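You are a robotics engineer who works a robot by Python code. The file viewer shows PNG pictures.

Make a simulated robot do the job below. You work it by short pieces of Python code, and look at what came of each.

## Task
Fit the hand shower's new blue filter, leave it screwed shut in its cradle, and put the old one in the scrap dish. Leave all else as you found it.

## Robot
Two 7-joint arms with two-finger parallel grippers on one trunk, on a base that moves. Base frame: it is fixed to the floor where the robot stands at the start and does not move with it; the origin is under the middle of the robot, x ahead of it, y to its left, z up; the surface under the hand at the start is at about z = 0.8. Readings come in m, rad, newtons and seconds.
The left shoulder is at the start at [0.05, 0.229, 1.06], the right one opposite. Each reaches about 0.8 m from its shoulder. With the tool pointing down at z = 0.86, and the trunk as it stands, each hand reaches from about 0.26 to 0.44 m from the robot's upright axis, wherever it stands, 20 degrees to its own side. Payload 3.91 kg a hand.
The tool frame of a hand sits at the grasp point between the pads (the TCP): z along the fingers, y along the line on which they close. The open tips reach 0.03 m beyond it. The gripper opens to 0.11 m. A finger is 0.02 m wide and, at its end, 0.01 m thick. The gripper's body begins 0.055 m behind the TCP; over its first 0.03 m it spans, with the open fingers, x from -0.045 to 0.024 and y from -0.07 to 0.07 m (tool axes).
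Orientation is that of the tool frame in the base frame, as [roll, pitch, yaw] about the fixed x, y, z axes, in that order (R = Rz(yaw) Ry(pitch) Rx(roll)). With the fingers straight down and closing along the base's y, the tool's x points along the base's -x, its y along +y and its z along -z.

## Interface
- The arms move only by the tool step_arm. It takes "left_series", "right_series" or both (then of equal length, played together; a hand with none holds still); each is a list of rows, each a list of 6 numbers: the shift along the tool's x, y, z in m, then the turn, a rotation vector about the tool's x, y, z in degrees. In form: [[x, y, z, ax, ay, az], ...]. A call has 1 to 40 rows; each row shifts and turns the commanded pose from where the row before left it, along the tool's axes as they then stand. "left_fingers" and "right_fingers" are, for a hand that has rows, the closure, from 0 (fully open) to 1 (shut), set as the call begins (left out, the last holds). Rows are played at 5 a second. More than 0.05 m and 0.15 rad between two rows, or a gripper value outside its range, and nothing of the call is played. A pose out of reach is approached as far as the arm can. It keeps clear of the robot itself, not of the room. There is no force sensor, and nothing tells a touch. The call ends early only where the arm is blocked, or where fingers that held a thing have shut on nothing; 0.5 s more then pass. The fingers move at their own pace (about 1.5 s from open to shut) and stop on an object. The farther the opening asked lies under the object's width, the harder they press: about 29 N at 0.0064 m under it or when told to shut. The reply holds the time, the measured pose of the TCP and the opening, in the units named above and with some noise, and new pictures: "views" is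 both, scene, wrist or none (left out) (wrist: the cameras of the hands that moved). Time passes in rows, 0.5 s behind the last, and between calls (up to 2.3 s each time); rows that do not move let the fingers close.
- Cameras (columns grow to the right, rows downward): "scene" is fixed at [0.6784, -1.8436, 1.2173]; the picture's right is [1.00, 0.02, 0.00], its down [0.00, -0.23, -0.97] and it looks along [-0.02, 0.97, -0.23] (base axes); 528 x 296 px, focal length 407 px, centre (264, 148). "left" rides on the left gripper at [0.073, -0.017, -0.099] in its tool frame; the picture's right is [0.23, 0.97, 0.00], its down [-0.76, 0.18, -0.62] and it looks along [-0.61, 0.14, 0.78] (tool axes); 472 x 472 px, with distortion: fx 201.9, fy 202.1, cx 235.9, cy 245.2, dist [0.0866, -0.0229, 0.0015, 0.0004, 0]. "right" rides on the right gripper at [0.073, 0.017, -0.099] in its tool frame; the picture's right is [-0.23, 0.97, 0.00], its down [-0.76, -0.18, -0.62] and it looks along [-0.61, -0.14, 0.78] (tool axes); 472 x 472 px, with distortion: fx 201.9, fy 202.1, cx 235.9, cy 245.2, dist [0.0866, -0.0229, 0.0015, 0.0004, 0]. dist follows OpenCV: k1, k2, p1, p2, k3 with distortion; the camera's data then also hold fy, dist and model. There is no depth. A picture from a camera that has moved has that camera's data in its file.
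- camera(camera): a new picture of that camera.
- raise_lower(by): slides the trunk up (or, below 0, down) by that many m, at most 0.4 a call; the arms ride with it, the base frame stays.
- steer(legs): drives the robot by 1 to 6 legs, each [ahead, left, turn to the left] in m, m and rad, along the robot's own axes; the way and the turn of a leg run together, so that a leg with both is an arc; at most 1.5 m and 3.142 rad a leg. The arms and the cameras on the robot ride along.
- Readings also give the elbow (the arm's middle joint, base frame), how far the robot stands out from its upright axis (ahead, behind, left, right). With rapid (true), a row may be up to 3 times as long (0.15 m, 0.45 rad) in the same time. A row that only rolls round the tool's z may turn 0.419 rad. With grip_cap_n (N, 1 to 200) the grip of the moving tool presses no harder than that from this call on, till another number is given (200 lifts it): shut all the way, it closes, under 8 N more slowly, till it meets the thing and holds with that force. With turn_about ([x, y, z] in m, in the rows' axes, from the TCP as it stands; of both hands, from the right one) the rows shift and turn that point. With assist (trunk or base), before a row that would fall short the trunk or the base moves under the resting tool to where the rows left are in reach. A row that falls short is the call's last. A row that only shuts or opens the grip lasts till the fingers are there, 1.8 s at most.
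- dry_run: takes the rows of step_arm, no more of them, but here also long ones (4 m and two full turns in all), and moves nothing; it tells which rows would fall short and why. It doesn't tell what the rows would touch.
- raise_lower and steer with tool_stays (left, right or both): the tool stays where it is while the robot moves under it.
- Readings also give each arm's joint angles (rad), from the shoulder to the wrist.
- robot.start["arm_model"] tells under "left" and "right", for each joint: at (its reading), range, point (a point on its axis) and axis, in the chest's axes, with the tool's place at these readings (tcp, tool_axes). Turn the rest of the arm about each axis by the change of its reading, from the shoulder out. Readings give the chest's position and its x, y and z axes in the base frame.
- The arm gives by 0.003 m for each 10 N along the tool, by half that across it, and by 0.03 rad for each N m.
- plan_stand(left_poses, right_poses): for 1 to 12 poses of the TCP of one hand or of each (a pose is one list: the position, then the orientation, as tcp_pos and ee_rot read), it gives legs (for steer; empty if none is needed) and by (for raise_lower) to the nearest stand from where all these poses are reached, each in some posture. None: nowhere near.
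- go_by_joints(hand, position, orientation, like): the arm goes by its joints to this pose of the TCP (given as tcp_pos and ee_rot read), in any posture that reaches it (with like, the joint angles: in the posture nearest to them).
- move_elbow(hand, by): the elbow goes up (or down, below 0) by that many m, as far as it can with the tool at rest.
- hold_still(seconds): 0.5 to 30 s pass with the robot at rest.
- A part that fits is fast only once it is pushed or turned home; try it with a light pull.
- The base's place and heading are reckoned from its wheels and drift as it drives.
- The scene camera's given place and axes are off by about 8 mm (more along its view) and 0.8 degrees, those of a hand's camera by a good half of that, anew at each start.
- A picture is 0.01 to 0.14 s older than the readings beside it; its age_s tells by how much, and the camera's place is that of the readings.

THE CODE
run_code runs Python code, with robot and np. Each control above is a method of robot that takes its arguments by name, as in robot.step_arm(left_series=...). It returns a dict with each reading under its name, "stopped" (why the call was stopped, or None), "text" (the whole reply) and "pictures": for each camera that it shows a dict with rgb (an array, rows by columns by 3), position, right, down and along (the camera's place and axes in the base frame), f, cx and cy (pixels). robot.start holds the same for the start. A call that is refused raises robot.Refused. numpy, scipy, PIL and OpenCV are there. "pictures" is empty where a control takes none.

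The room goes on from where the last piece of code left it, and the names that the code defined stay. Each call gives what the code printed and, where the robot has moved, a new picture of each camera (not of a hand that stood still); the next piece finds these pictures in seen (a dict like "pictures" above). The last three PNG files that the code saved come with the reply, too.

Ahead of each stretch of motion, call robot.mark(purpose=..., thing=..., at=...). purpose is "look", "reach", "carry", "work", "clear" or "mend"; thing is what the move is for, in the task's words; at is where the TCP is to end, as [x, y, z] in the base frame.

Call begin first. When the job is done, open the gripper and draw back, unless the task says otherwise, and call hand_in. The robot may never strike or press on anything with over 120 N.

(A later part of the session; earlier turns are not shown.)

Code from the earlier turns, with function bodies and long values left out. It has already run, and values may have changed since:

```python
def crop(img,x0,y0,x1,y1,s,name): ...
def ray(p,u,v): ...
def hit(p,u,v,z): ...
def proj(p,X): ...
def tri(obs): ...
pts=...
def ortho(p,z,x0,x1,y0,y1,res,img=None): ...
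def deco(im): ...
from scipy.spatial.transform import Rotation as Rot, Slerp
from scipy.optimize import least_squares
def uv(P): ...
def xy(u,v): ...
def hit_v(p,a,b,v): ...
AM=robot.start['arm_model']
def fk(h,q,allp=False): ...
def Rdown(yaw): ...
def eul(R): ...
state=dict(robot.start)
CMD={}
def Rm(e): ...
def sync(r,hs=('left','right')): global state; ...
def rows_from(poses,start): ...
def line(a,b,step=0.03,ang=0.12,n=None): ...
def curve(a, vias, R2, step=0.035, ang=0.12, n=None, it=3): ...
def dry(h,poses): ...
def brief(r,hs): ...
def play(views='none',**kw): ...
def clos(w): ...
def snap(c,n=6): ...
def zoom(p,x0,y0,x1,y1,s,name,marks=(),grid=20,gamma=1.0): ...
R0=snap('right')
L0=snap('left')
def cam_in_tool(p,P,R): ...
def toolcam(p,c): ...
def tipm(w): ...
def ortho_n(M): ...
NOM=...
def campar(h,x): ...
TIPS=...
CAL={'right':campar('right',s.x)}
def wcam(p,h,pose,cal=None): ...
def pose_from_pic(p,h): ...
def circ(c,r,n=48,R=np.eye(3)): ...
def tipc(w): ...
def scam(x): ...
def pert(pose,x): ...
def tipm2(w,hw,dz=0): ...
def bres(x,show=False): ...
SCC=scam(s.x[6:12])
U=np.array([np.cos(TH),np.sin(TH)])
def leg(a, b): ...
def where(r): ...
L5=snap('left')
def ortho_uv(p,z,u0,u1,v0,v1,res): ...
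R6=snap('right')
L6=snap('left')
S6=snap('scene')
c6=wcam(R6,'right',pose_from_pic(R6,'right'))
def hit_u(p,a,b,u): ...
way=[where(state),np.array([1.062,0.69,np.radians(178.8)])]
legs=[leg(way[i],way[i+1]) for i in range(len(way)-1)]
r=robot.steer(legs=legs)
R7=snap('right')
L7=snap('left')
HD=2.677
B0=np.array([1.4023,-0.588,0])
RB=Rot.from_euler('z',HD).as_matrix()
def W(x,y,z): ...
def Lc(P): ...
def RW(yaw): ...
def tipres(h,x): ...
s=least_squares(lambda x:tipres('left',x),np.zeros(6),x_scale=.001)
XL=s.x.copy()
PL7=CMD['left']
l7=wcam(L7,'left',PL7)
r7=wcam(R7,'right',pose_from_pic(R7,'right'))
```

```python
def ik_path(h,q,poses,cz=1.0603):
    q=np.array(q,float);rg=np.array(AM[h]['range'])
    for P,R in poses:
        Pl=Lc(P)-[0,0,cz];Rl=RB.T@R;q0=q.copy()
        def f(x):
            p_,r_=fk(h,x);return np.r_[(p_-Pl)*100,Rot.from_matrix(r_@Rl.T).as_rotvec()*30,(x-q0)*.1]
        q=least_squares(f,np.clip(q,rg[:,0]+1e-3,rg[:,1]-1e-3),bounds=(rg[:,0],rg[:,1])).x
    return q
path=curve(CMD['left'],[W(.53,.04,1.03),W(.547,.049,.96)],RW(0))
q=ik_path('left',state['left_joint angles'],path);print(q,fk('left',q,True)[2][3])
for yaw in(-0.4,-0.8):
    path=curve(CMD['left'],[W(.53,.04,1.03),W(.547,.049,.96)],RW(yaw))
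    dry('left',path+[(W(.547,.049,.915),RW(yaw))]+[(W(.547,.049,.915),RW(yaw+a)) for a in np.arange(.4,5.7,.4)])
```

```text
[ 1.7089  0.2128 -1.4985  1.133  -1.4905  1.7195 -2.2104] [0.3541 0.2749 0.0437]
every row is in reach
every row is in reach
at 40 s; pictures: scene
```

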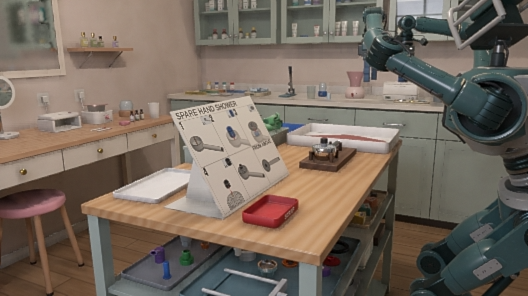

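```python
def fl(P): return [round(float(a),4) for a in P]
robot.mark(purpose='reach',thing='screw knob of the hand shower',at=fl(W(.547,.049,.915)))
r=play(left=curve(CMD['left'],[W(.535,.042,1.03),W(.547,.049,.955)],RW(-0.5)),left_fingers=clos(.055))
def est(h,p,r):
    # tool pose: mean of command, reading, camera-derived pose and joint model
    a=pose_from_pic(p,h);b=(np.array(r[h+'_tcp_pos']),Rm(r[h+'_ee_rot']));f=fk(h,r[h+'_joint angles']);c=(W(*(f[0]+[0,0,CZ])),RB@f[1])
    print('cmd',Lc(CMD[h][0]),'cam',Lc(a[0]),'read',Lc(b[0]),'fk',Lc(c[0]))
    return (a[0]+b[0]+2*c[0])/4,ortho_n(a[1]+b[1]+c[1])
CZ=1.0603
L8=snap('left');PL8=est('left',L8,r);S8=snap('scene');l8=wcam(L8,'left',PL8)
print(r['text'])
zoom(L8,150,110,330,290,7,'a.png',grid=10,gamma=.8,marks=[proj(l8,circ(W(.547,.049,.9),.013)),proj(l8,circ(W(.547,.049,.87),.043)),proj(toolcam(L8,CAL['left']),tipm2(.055,.0094))])
zoom(S8,295,100,365,175,12,'b.png',grid=5)
```

```text
left tcp [ 0.891  -0.386   0.9547] err mm [-0.3  0.7 -0.3] rot err deg [-0.17 -0.16 -0.14] w 0.0544 q [ 1.78  0.21 -1.63  1.13 -1.38  1.64 -2.72]
t 42.8 stopped None chest [ 1.403 -0.588  1.06 ]
cmd [0.547 0.049 0.955] cam [0.5479 0.0491 0.9559] read [0.5476 0.0485 0.9547] fk [0.547  0.0484 0.955 ]
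clock: 42.8
left_tcp_pos: [0.891, -0.386, 0.9547]
left_ee_rot: [-3.141, -0.004, -0.967]
left_grip_width: 0.0544
left_joint angles: [1.775, 0.211, -1.634, 1.133, -1.381, 1.641, -2.721]
left_elbow: [0.9663, -0.6729, 1.1236]
right_tcp_pos: [1.2602, -0.0904, 1.1285]
right_ee_rot: [3.136, -0.003, -0.668]
right_grip_width: 0.0387
right_joint angles: [0.021, 2.269, 0.305, 1.742, 2.327, -1.709, 0.532]
right_elbow: [1.5492, -0.1448, 1.2621]
left joints allow a turn about the tool's z of: [0.175, -5.934]
trunk travel left (down, up): [-0.28, 0.223]
robot x, y, heading: [1.4024, -0.5872, 2.672]
stands out: [0.595, 0.295, 0.339, 0.534]
chest position: [1.4026, -0.5882, 1.0602]
chest axes: [[-0.8938, 0.4485, 0.0], [-0.4485, -0.8938, 0.0001], [0.0, 0.0001, 1.0]]
at 43 s; pictures: scene, left, a.png, b.png
```

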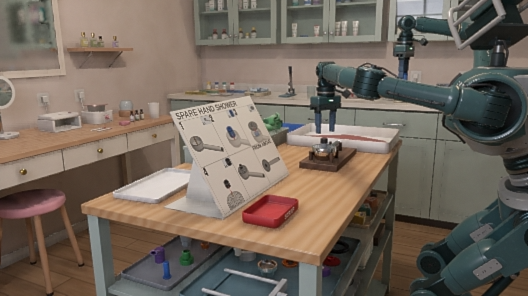

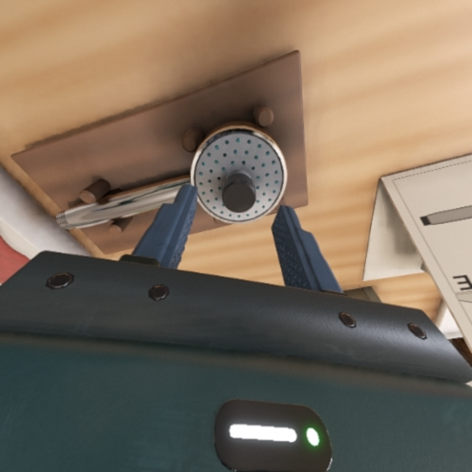

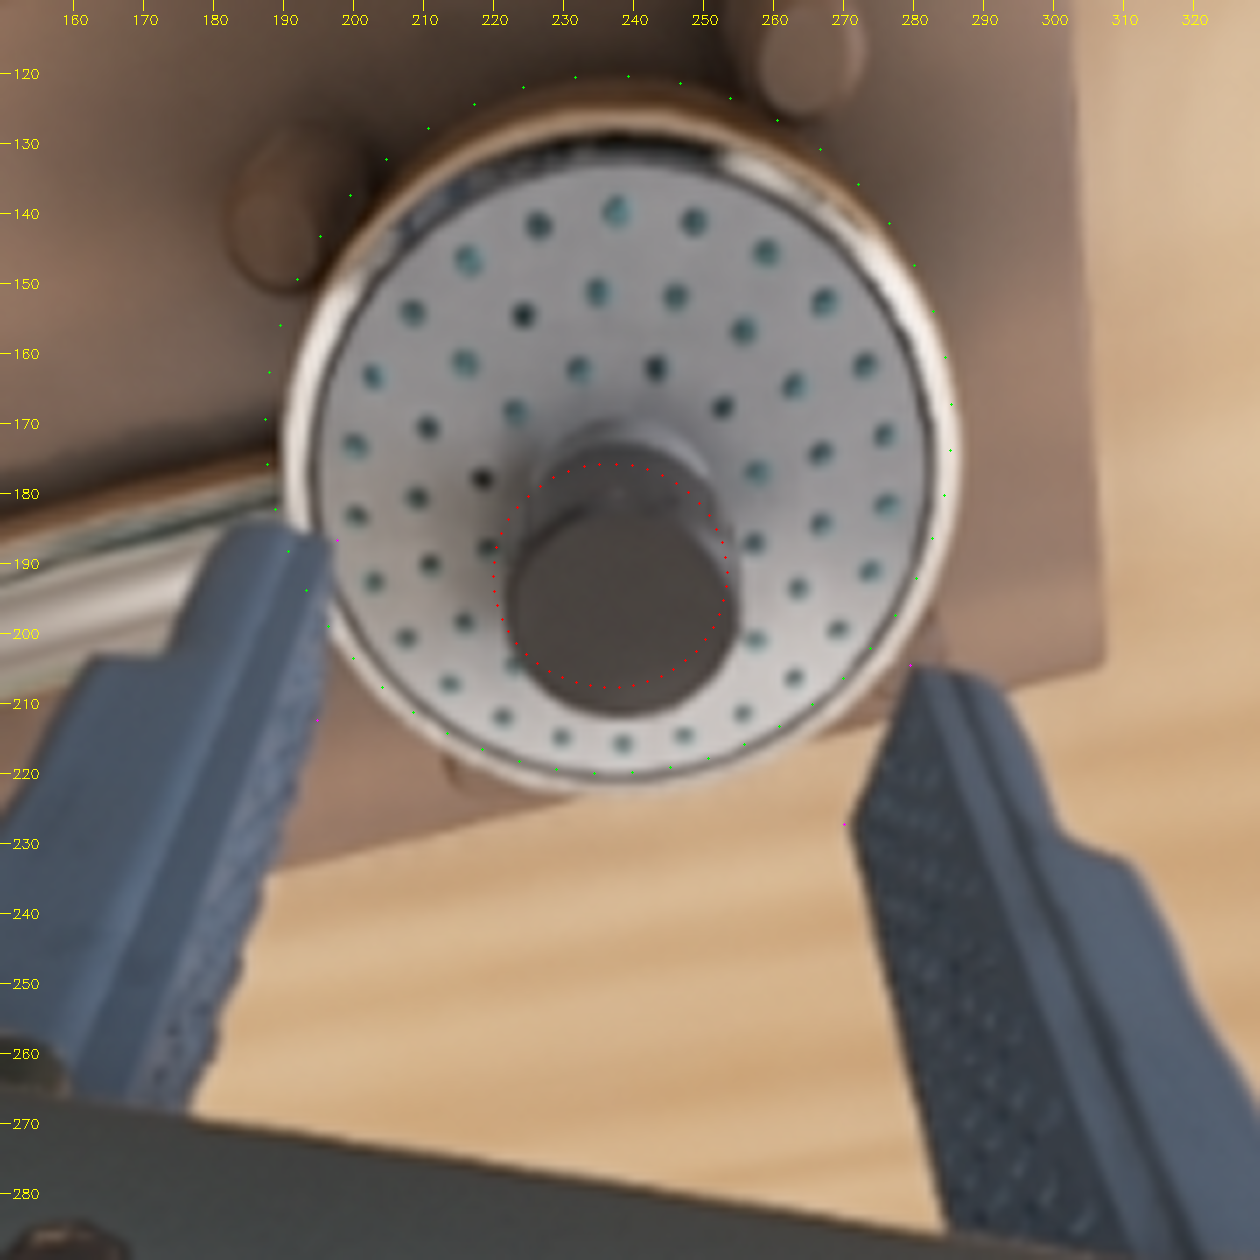

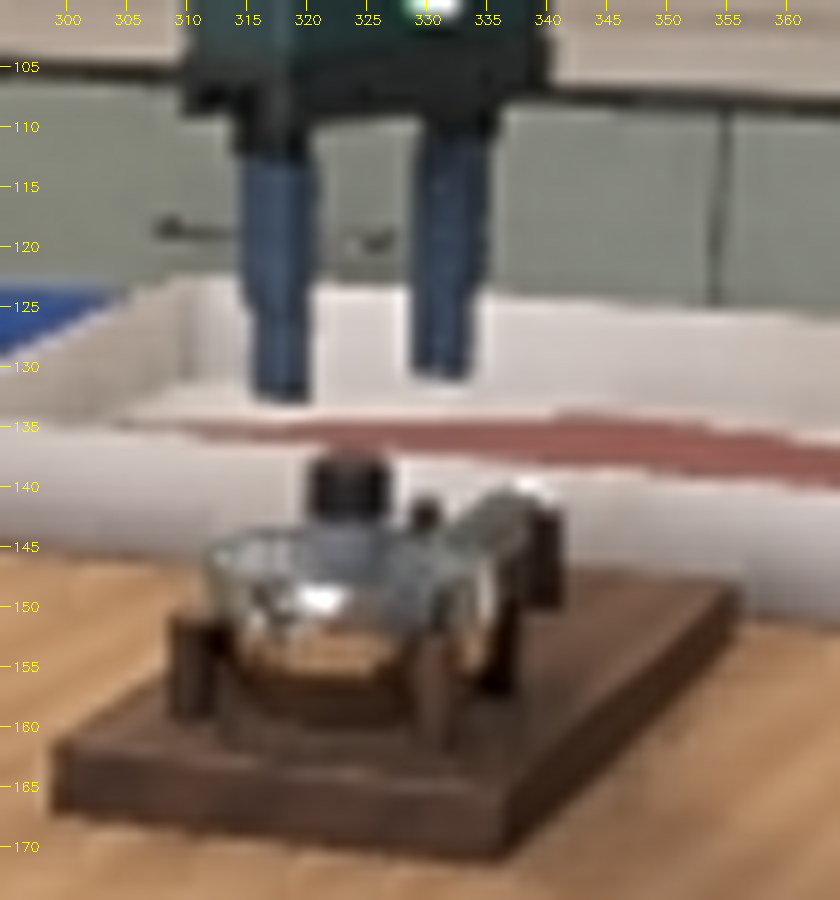

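```python
from scipy import ndimage as ndi
def blob(p,u,v,rad=2.5,sig=1.0):
    g=p['rgb'][...,0].astype(float);d=ndi.gaussian_filter(g,sig)-ndi.gaussian_filter(g,sig*1.8)
    us,vs=np.meshgrid(np.arange(-rad,rad+.01,.1)+u,np.arange(-rad,rad+.01,.1)+v)
    val=ndi.map_coordinates(d,[vs,us],order=3);i=np.argmin(val);return np.array([us.flat[i],vs.flat[i]])
def zc(a,b,x0,y0,s): return np.array([x0+(a+.5)/s-.5,y0+(b+.5)/s-.5])
n8=[(616,211),(694,221),(766,252),(824,302),(865,365),(884,434),(886,504),(870,570),(838,629),(794,678),(743,713),(684,735),(623,743),(562,737),(503,717),(450,684),(406,638),(374,581),(357,515),(355,445),(373,376),(413,312),(468,260),(539,225)]
N8=np.array([blob(L8,*zc(a,b,150,110,7),rad=1.5,sig=1.3) for a,b in n8])
# same nozzles in L7
n7=[(926,522),(964,526),(997,537),(1023,555),(1043,579),(1052,606),(1052,635),(1043,665),(1026,691),(1004,714),(849,741),(826,723),(805,700),(793,674),(788,647),(791,616),(805,588),(826,563),(856,542),(891,527)]
N7=np.array([blob(L7,*zc(a,b,150,140,8),rad=.8,sig=.7) for a,b in n7])
A8=np.array([Lc(hit(l8,*q,.87)) for q in N8]);A7=np.array([Lc(hit(l7,*q,.87)) for q in N7])
def cfit(A):
    s=np.linalg.lstsq(np.c_[2*A[:,:2],np.ones(len(A))],(A[:,:2]**2).sum(1),rcond=None)[0];return s[:2],np.sqrt(s[2]+s[:2]@s[:2])
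for A in(A8,A7):
    c,rr=cfit(A);print(c,rr,np.round(np.degrees(np.arctan2(*(A[:,:2]-c).T[::-1])),0))
zoom(L8,0,130,120,270,7,'a.png',grid=10)
zoom(L8,270,35,330,95,10,'b.png',grid=10)
zoom(L8,210,160,270,220,14,'c.png',grid=10,gamma=.6)
```

```text
[0.5511 0.0494] 0.03412271255706088 [ 166.  151.  135.  121.  105.   90.   75.   60.   45.   30.   15.    0.
  -15.  -30.  -45.  -60.  -75.  -89. -105. -120. -134. -150. -164. -179.]
[0.5511 0.0499] 0.034162590850085287 [-165.  180.  165.  150.  136.  121.  107.   92.   76.   61.  -15.  -30.
  -46.  -60.  -75.  -90. -105. -120. -135. -150.]
at 43 s; pictures: a.png, b.png, c.png
```

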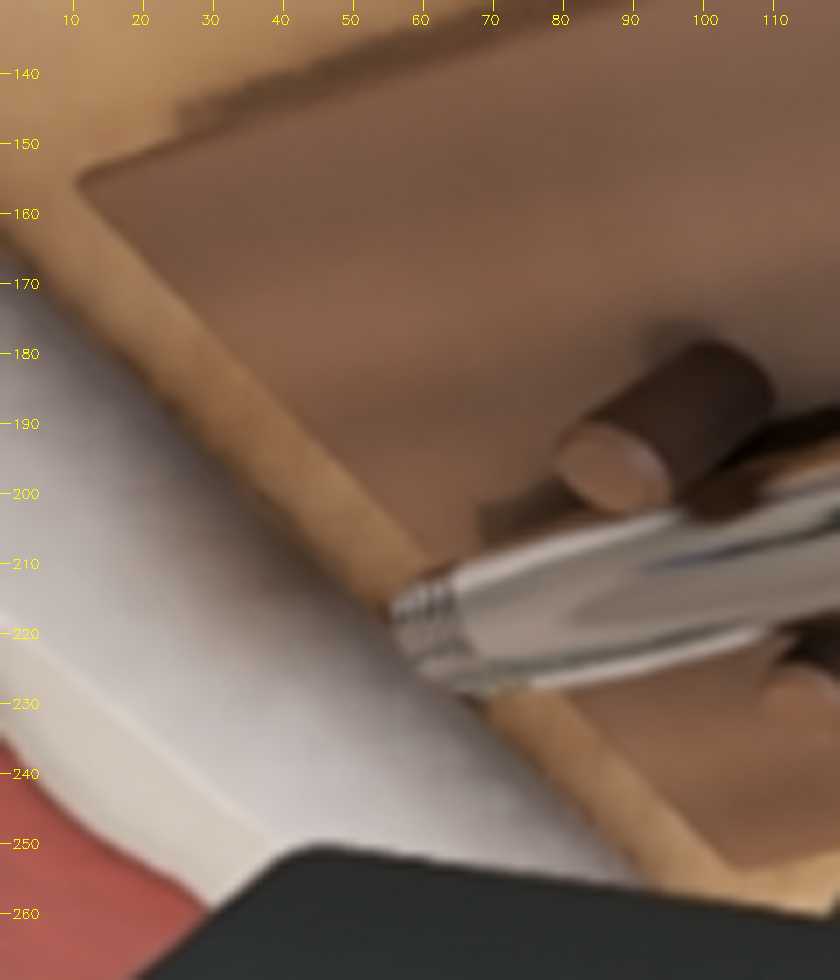

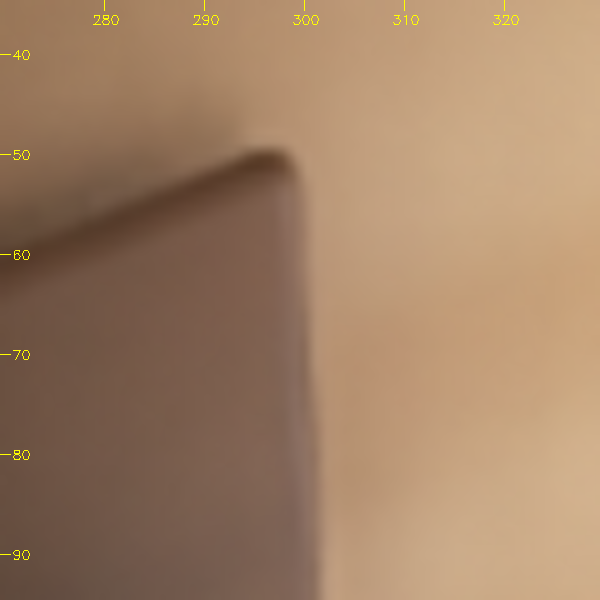

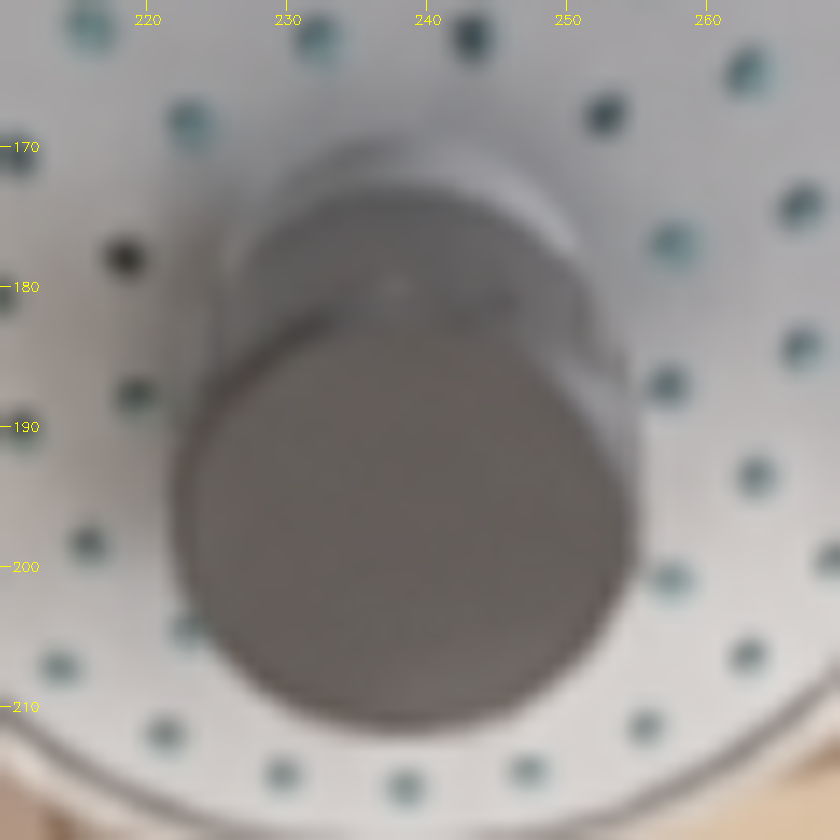

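```python
TIPS['left'].append((0.055,[(197.0,186.6),None,(279.8,204.3),(270.8,227.3)]))
def tipr(h,cal):
    c=toolcam(R0,cal);o=[]
    for w,ob in TIPS[h]:
        q=proj(c,tipm2(w,.0094))
        o+=[(q[i]-ob[i])/.4 for i in range(4) if ob[i] is not None]
    return np.concatenate(o)
def ang(A): c,rr=cfit(A);return np.radians(np.round(np.degrees(np.arctan2(*(A[:,:2]-c).T[::-1]))/15)*15)
a8,a7=ang(A8),ang(A7)
def ring(c,rr,a): return np.array([W(c[0]+rr*np.cos(t),c[1]+rr*np.sin(t),c[2]) for t in a])
PR7=(W(0.3488,-0.3799,1.1293),pose_from_pic(R7,'right')[1])
def bres(x,show=False):
    cl=campar('left',x[:6]);p7=pert(PL7,x[6:12]);p8=pert(PL8,x[12:18]);pr=pert(PR7,x[18:24])
    C=x[24:27];rr,ph=x[27:29];cx,cy,cz,a_,b_,th=x[29:35]
    c7=wcam(L7,'left',p7,cl);c8=wcam(L8,'left',p8,cl);cr=wcam(R7,'right',pr)
    cor=[W(cx+np.cos(th)*i*a_-np.sin(th)*j*b_,cy+np.sin(th)*i*a_+np.cos(th)*j*b_,cz) for i,j in((-1,-1),(-1,1),(1,1),(1,-1))]
    o={'tips':tipr('left',cl)}
    o['n8']=(proj(c8,ring(C,rr,a8+ph))-N8).ravel()/.3;o['n7']=(proj(c7,ring(C,rr,a7+ph))-N7).ravel()/.3
    o['cor']=np.r_[(proj(c7,cor)-[(160.6,152.5),(304.2,185.3),(280.3,237.5),(161.8,215.5)]).ravel(),(proj(c8,cor)-[(10.3,155.8),(299.7,52),(307.3,204.3),(104,254)]).ravel(),(proj(cr,[cor[0],cor[3]])-[(367.3,153.8),(370.8,214.3)]).ravel()]/.5
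    o['prior']=np.r_[x[:3]/.005,x[3:6]/np.radians(.4),x[6:9]/.0005,x[9:12]/.001,x[12:15]/.0005,x[15:18]/.001,x[18:21]/.001,x[21:24]/.003]
    if show:
        for k in o: print(k,np.round(o[k],1))
    return np.concatenate(list(o.values()))
xi=np.r_[XL,np.zeros(18),.551,.0495,.87,.034,0,.55,-.025,.82,.07,.143,0]
s=least_squares(bres,xi,x_scale=.001);bres(s.x,True);sd=np.sqrt(np.diag(np.linalg.inv(s.jac.T@s.jac)))
print(s.x[:3],np.degrees(s.x[3:6]));print(s.x[24:]);print(sd[24:])
XL=s.x[:6].copy();CAL['left']=campar('left',XL);AX=s.x[24:27].copy();l8=wcam(L8,'left',pert(PL8,s.x[12:18]));l7=wcam(L7,'left',pert(PL7,s.x[6:12]))
def zat(c,u,v):
    o,d=ray(c,u,v);a=W(AX[0],AX[1],0)[:2];t=((a-o[:2])@d[:2])/(d[:2]@d[:2]);return Lc(o+t*d)
print(zat(l8,238.5,197),zat(l7,265.9,226.9))
mk=lambda c:[proj(c,circ(W(*AX[:2],.903),.013)),proj(c,circ(W(*AX[:2],.881),.013)),proj(c,circ(W(*AX[:2],.87),.0115))]
zoom(L8,210,160,270,220,14,'a.png',grid=10,gamma=.6,marks=mk(l8))
zoom(L7,245,200,285,240,20,'b.png',grid=10,gamma=.6,marks=mk(l7))
S8=snap('scene',16)
zoom(S8,305,125,345,165,22,'c.png',grid=2,gamma=.8)
```

```text
tips [-0.7  0.1  0.1 -0.1  0.4  0.1  0.4 -0.5  1.5  0.3 -0.5  0.3 -1.2 -0. ]
n8 [ 0.4  0.5  0.4 -0.3 -0.4 -0.  -0.2  0.5 -0.3 -0.1  0.2 -0.3 -0.   0.1
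  0.2 -0.1  0.2  0.3  0.5  0.1 -0.1  0.1 -0.4 -0.4  0.2 -1.   0.5 -0.3
  0.1  0.4 -0.2  0.5 -0.3  0.2 -0.5 -0.4 -0.9  0.  -0.1  0.7  0.6 -0.3
 -0.2  0.   0.3 -0.1  0.1 -0.4]
n7 [ 0.1  0.  -0.8  0.2 -0.6 -0.5 -0.2 -0.3 -0.1  0.2 -0.2  0.3  0.3  0.6
  0.   0.7  0.8  0.7 -0.3  0.4  3.1 -3.9 -0.7  0.4 -0.4  0.8 -1.1  0.3
 -0.5  0.3  0.4 -0.2  0.1  0.1 -0.2 -0.5  0.3 -0.1 -0.1  0.4]
cor [-0.2 -0.5  0.4  0.9  0.3  0.5 -0.6 -0.3  0.2 -0.1 -0.7 -0.1  0.4 -0.1
  0.3  0.   0.6  0.4 -0.4 -0.3]
prior [-1.6  0.3  1.  -0.2 -0.   0.6  0.   0.3  0.2  0.   0.1 -0.3  0.1 -0.3
 -0.3 -0.1  0.   0.2 -0.3 -0.1  0.1 -0.2  0.2 -0.2]
[-0.008   0.0014  0.0052] [-0.0986 -0.0116  0.2222]
[ 0.5509  0.0495  0.8702  0.034   0.0059  0.5516 -0.0253  0.8206  0.0686
  0.1449  0.0029]
[0.0007 0.0005 0.0012 0.0002 0.0026 0.0007 0.0007 0.0012 0.0004 0.0006
 0.0024]
[0.5509 0.0495 0.8998] [0.5509 0.0496 0.8967]
at 43 s; pictures: a.png, b.png, c.png
```

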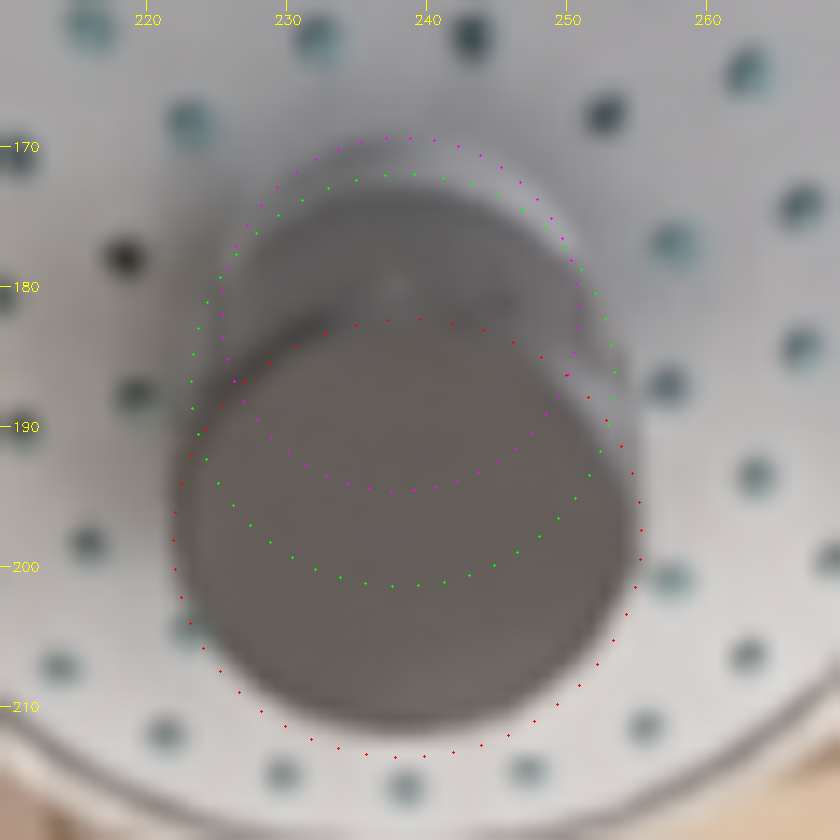

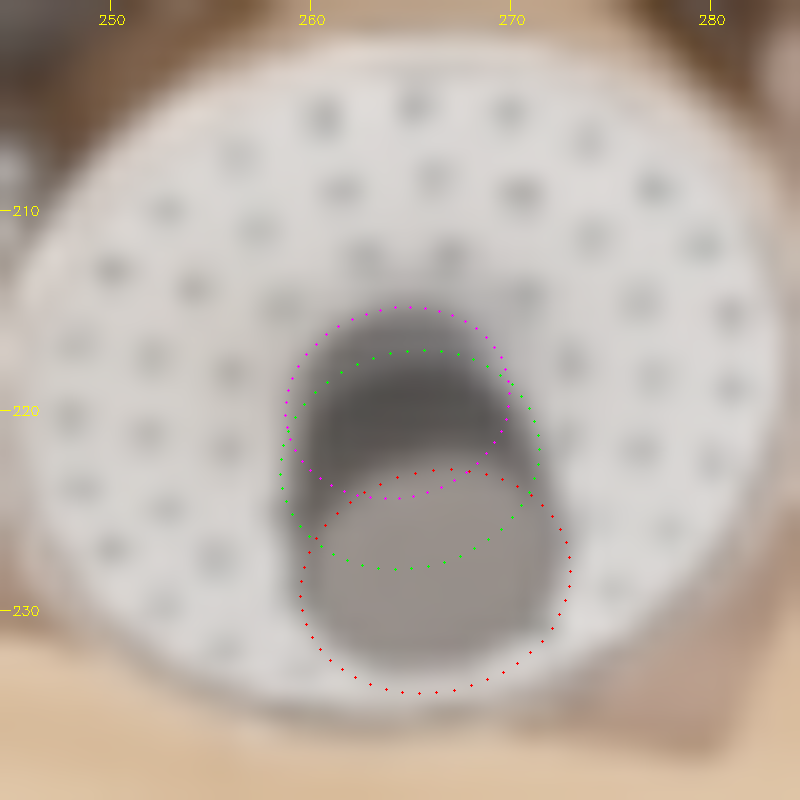

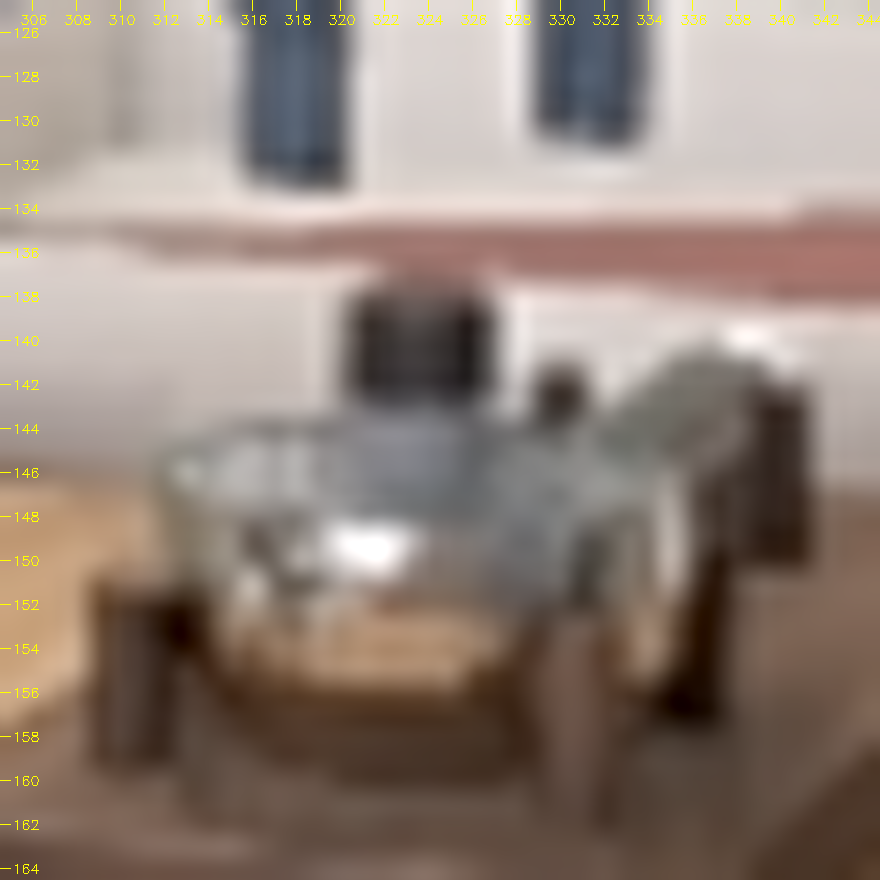

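```python
ZK=0.9155
K0=W(0.5509,0.0497,ZK)
r=play(left=curve(CMD['left'],[K0+[0,0,.022],K0],RW(-0.5),n=4))
L9=snap('left');PL9=est('left',L9,r);l9=wcam(L9,'left',PL9)
def fit_ring(p,c,C,ph=0.006,rr=.034,show=True):
    # find the outer nozzle ring in picture p (camera c); returns centre, phase
    a=np.radians(np.arange(24)*15.);x=np.r_[C,ph]
    for rad in(3.0,1.5):
        q0=proj(c,ring(x[:3],rr,a+x[3]));q=np.array([blob(p,*k,rad=rad,sig=1.4) for k in q0])
        g=p['rgb'][...,0].astype(float);d=ndi.gaussian_filter(g,1.4)-ndi.gaussian_filter(g,2.5)
        ok=(np.abs(q-q0).max(1)<rad-.15)&(ndi.map_coordinates(d,[q[:,1],q[:,0]],order=1)<-5)
        s=least_squares(lambda x:(proj(c,ring(x[:3],rr,a[ok]+x[3]))-q[ok]).ravel(),x,loss='cauchy',f_scale=.3,x_scale=.001);x=s.x
    if show: print('ring',x[:3],'phase deg',round(np.degrees(x[3]),2),'n',ok.sum(),'med',round(np.median(np.abs(s.fun)),2))
    return x
x9=fit_ring(L9,l9,AX)
lt=toolcam(L9,CAL['left'])
zoom(L9,160,130,310,260,8,'a.png',grid=10,gamma=.7,marks=[proj(lt,circ([0,0,ZK-.9],.0127)),proj(lt,circ([0,0,ZK-.8825],.0127)),proj(l9,ring(x9[:3],.034,np.radians(np.arange(24)*15.)+x9[3]))])
S9=snap('scene',8);zoom(S9,305,125,345,165,22,'c.png',grid=2,gamma=.8)
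```

```text
left tcp [ 0.8874 -0.3852  0.9163] err mm [-0.1  0.4  0.8] rot err deg [-0.18 -0.15 -0.08] w 0.0544 q [ 1.71  0.22 -1.66  1.14 -1.42  1.58 -2.72]
t 44.1 stopped None chest [ 1.403 -0.588  1.06 ]
cmd [0.5509 0.0497 0.9155] cam [0.5504 0.05   0.9165] read [0.5512 0.0494 0.9163] fk [0.5512 0.0502 0.9153]
ring [0.5511 0.0496 0.871 ] phase deg 0.37 n 21 med 0.12
at 44 s; pictures: scene, left, a.png, c.png
```

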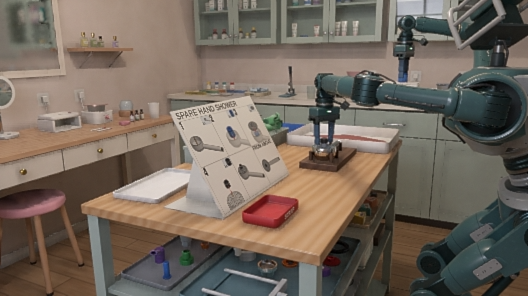

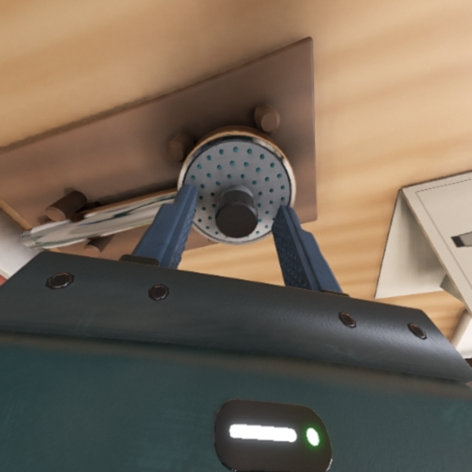

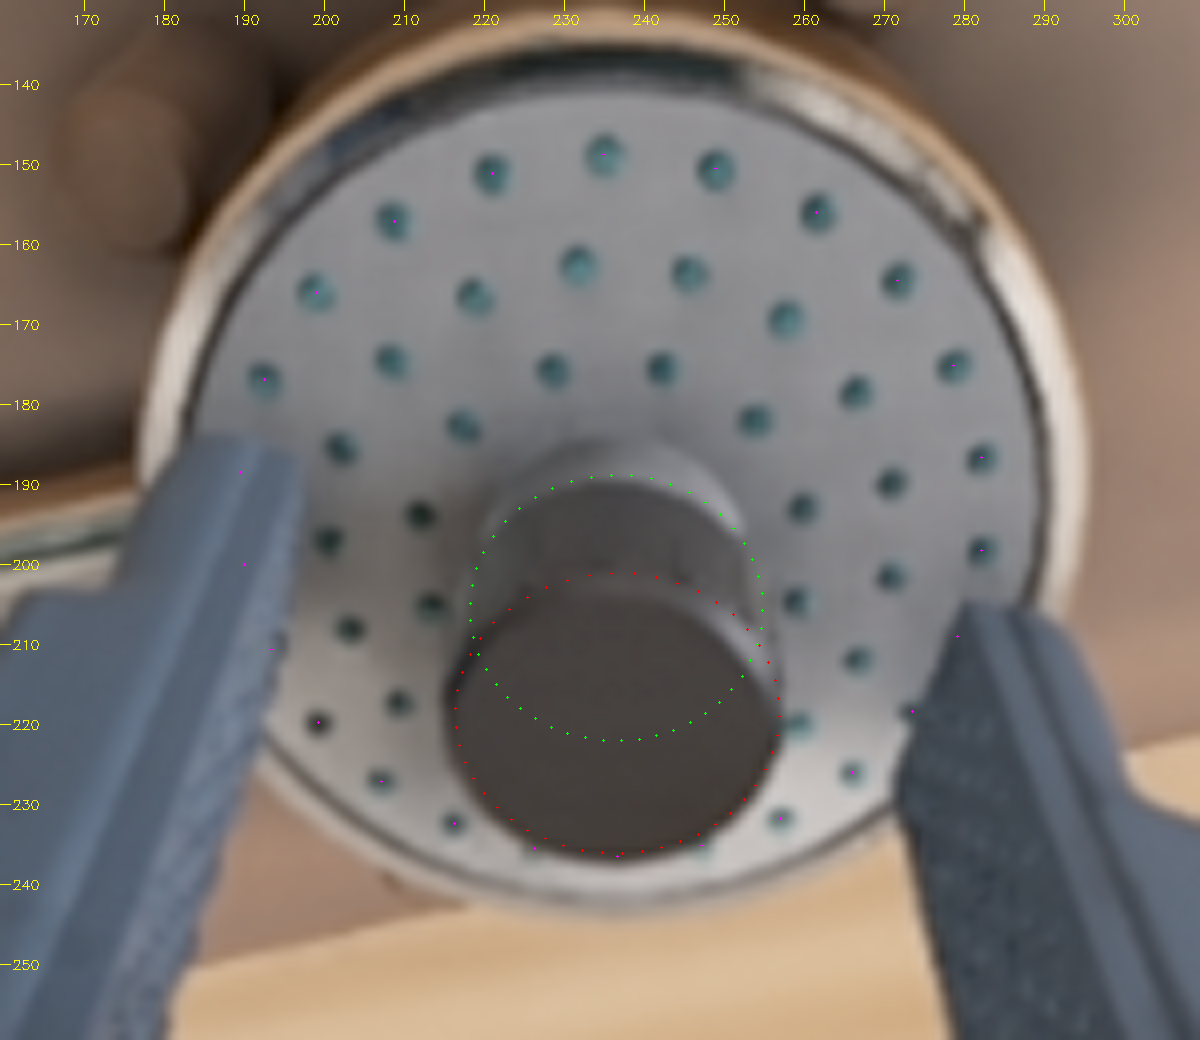

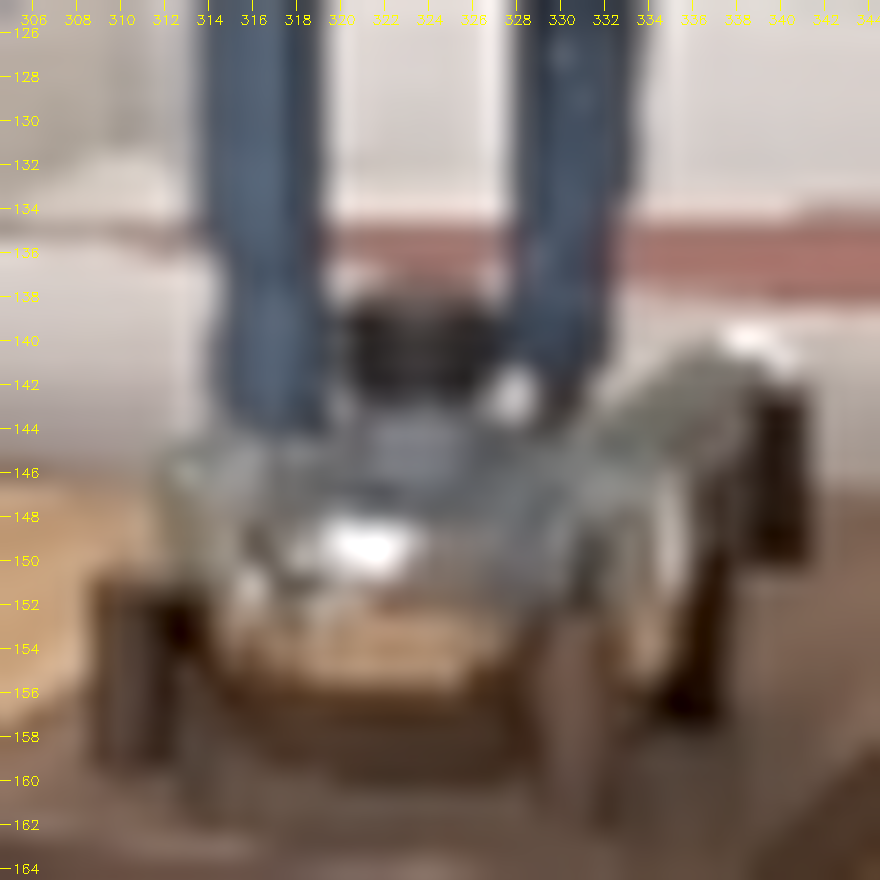

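```python
robot.mark(purpose='work',thing='screw knob of the hand shower',at=fl(K0))
r=play(left=[CMD['left']],left_fingers=1.0)
L10=snap('left');PL10=est('left',L10,r);x10=fit_ring(L10,wcam(L10,'left',PL10),AX)
YAW=-0.5
r=play(left=[(K0+[0,0,.0002*i/3],RW(YAW+np.radians(25)*i/3)) for i in(1,2,3)]);YAW+=np.radians(25)
L11=snap('left');PL11=est('left',L11,r);l11=wcam(L11,'left',PL11);x11=fit_ring(L11,l11,AX)
COR=np.array([W(.5516+i*.0686-.0029*j*.1449,-.0253+j*.1449+.0029*i*.0686,.8206) for i,j in((-1,-1),(-1,1),(1,1),(1,-1))])
def outline(P,n=30): return np.concatenate([np.linspace(P[i],P[(i+1)%len(P)],n) for i in range(len(P))])
zoom(L11,0,0,472,300,3,'b.png',grid=50,marks=[proj(l11,outline(COR))])
kn=[proj(lt,circ([0,0,.0145],.013)),proj(lt,circ([0,0,.0315],.013))]
zoom(L10,190,160,290,250,9,'a.png',grid=10,gamma=.6,marks=kn)
zoom(L11,190,160,290,250,9,'c.png',grid=10,gamma=.6,marks=kn)
```

```text
left tcp [ 0.8873 -0.3852  0.9161] err mm [-0.2  0.4  0.6] rot err deg [-0.08 -0.08 -0.08] w 0.0261 q [ 1.71  0.22 -1.66  1.14 -1.42  1.58 -2.72]
t 44.8 stopped None chest [ 1.403 -0.588  1.06 ]
cmd [0.5509 0.0497 0.9155] cam [0.5505 0.05   0.9163] read [0.5513 0.0494 0.9161] fk [0.5512 0.0502 0.9153]
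ring [0.5514 0.05   0.8712] phase deg 0.15 n 16 med 0.09
left tcp [ 0.8871 -0.3853  0.9163] err mm [-0.4  0.3  0.6] rot err deg [-0.14 -0.18 -0.04] w 0.0259 q [ 1.72  0.22 -1.67  1.14 -1.41  1.57 -2.29]
t 46.2 stopped None chest [ 1.402 -0.588  1.06 ]
cmd [0.5509 0.0497 0.9157] cam [0.5518 0.0505 0.9161] read [0.5514 0.0496 0.9163] fk [0.5507 0.0499 0.9156]
ring [0.5514 0.0502 0.8713] phase deg 0.46 n 17 med 0.11
at 46 s; pictures: scene, left, b.png, a.png, c.png
```

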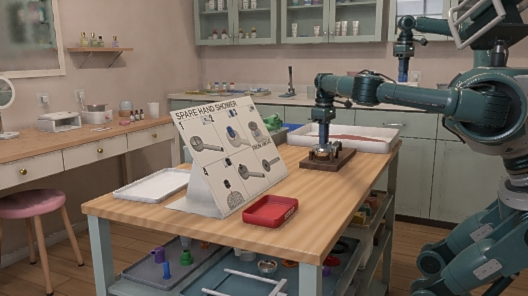

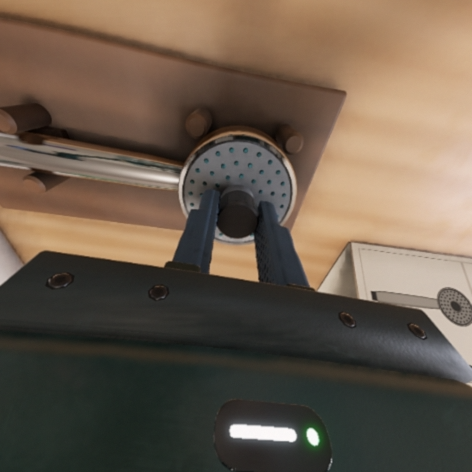

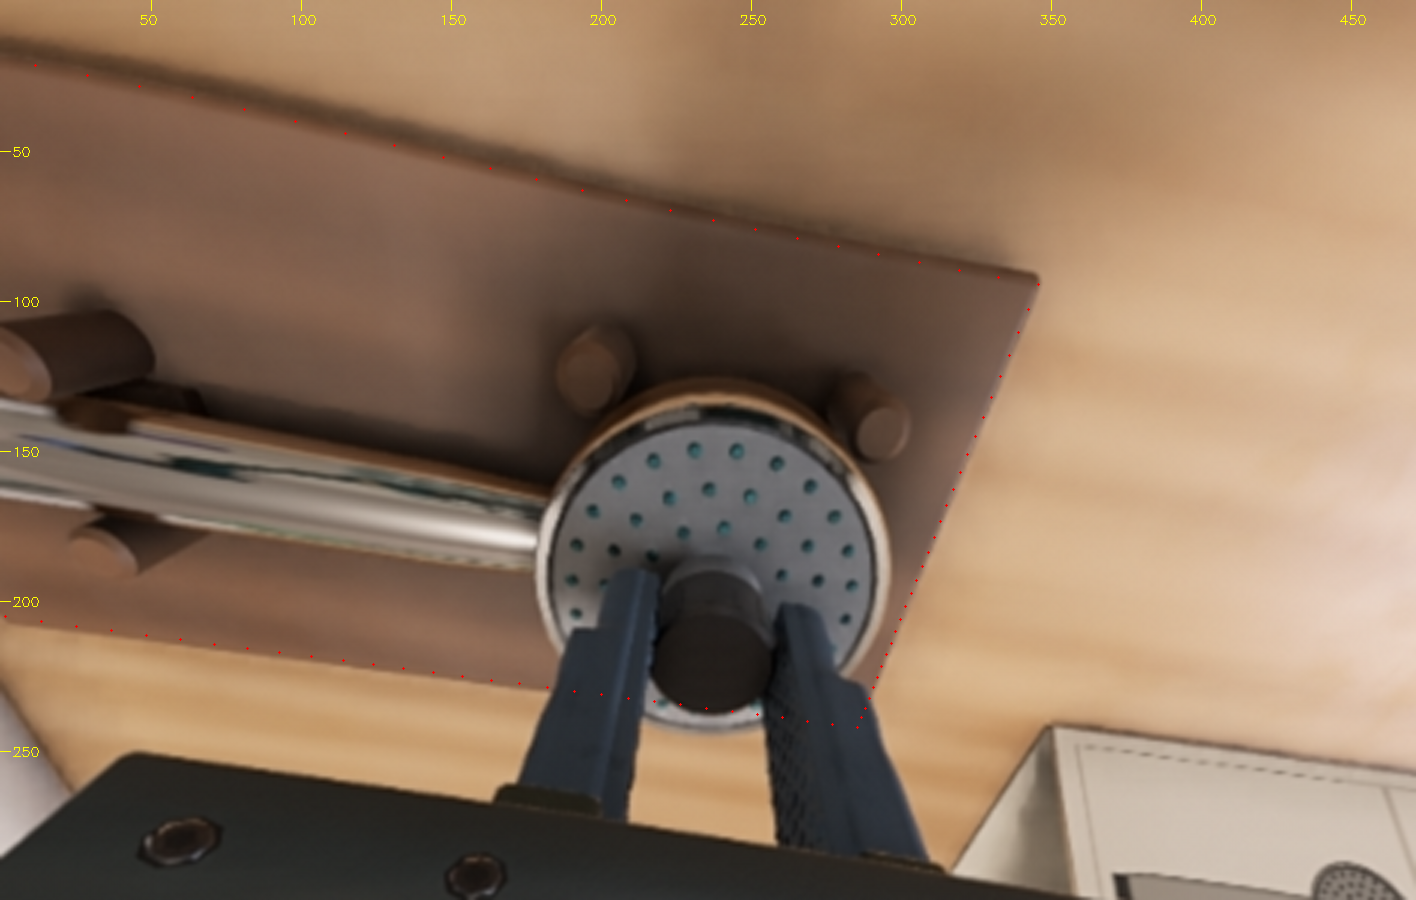

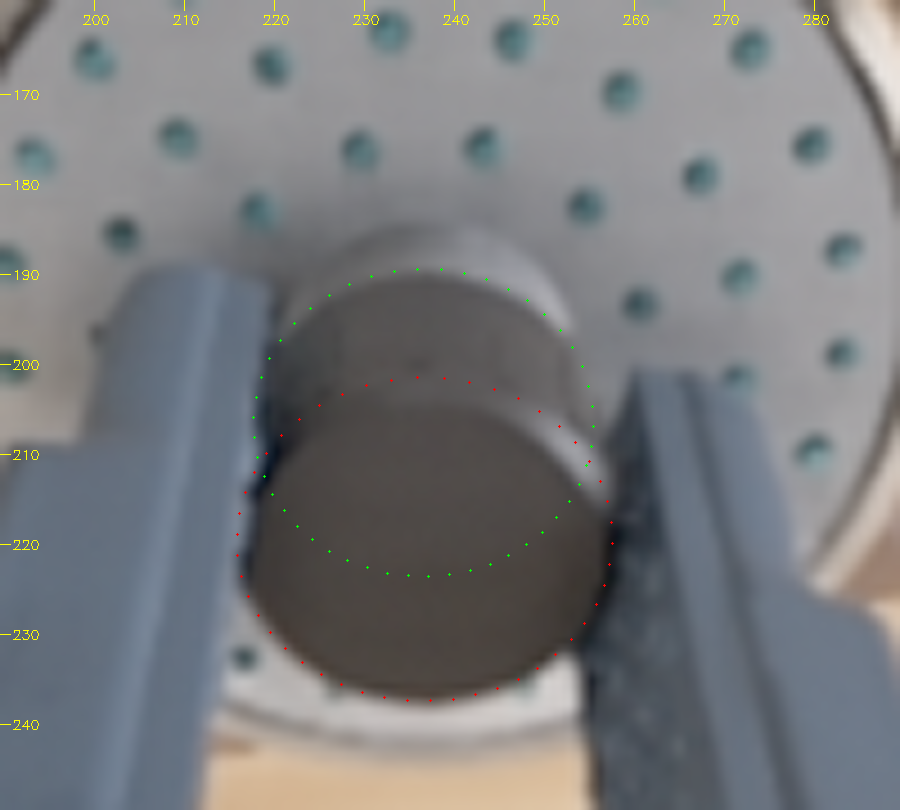

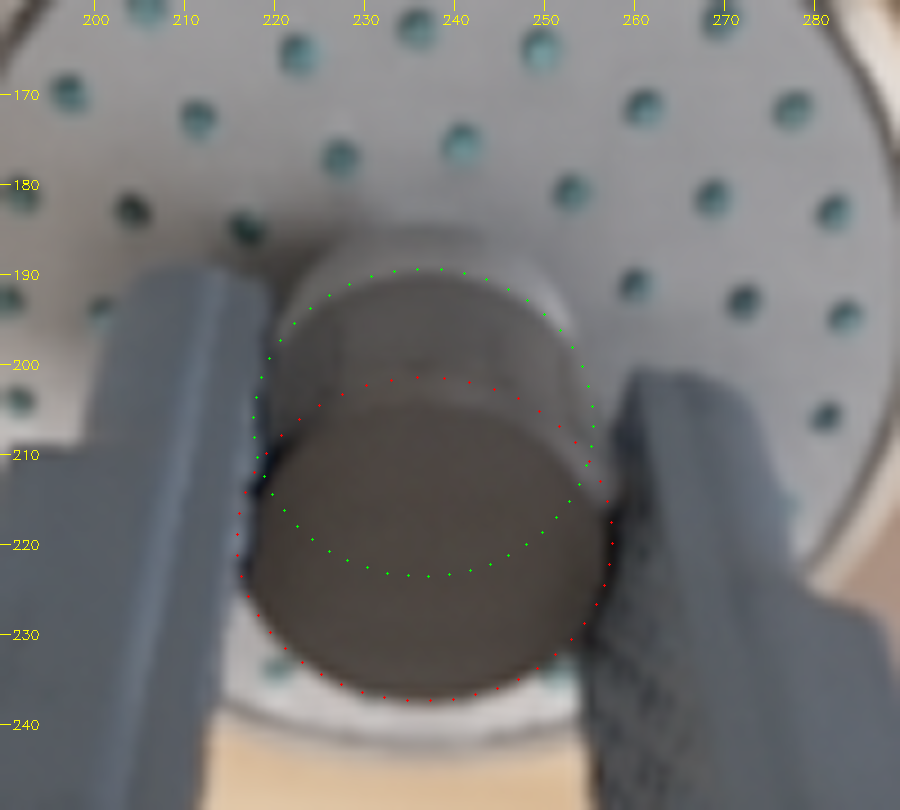

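```python
def screw(h,deg,pitch,per=0.30):
    P,R=CMD[h];n=max(1,int(np.ceil(abs(np.radians(deg))/per)))
    return [(P+[0,0,pitch*deg/360*i/n],Rot.from_euler('z',np.radians(deg)*i/n).as_matrix()@R) for i in range(1,n+1)]
def obs(h='left',C=None):
    p=snap(h);P=est(h,p,r);c=wcam(p,h,P)
    x=fit_ring(p,c,AX if C is None else C);print('tcp above ring mm',round((P[0][2]-x[2])*1e3,2),'cmd z',round(CMD[h][0][2],4),'ring in tool',P[1].T@(W(*x[:3])-P[0]))
    return p,P,c,x
for P_,x_ in((PL9,x9),(PL10,x10),(PL11,x11)): print(P_[1].T@(W(*x_[:3])-P_[0]))
r=play(left=screw('left',155,.0025));TURN=180
L12,PL12,l12,x12=obs()
zoom(L12,0,0,472,300,3,'b.png',grid=50,marks=[proj(l12,outline(COR))])
zoom(L12,190,160,290,250,9,'a.png',grid=10,gamma=.6,marks=kn)
```

```text
[-0.0005 -0.0003  0.0448]
[-0.0004  0.0002  0.0445]
[-0.0004  0.0002  0.0446]
left tcp [ 0.8875 -0.3855  0.917 ] err mm [-0.   0.1  0.2] rot err deg [-0.29 -0.09  0.17] w 0.0259 q [ 1.82  0.2  -1.85  1.15 -1.26  1.48  0.4 ]
t 48.7 stopped None chest [ 1.403 -0.588  1.06 ]
cmd [0.5509 0.0497 0.9168] cam [0.5513 0.0506 0.9184] read [0.551  0.0496 0.917 ] fk [0.551  0.0509 0.917 ]
ring [0.5504 0.0505 0.872 ] phase deg 0.4 n 16 med 0.08
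tcp above ring mm 45.35 cmd z 0.9168 ring in tool [-0.0005  0.0004  0.0453]
at 49 s; pictures: scene, left, b.png, a.png
```

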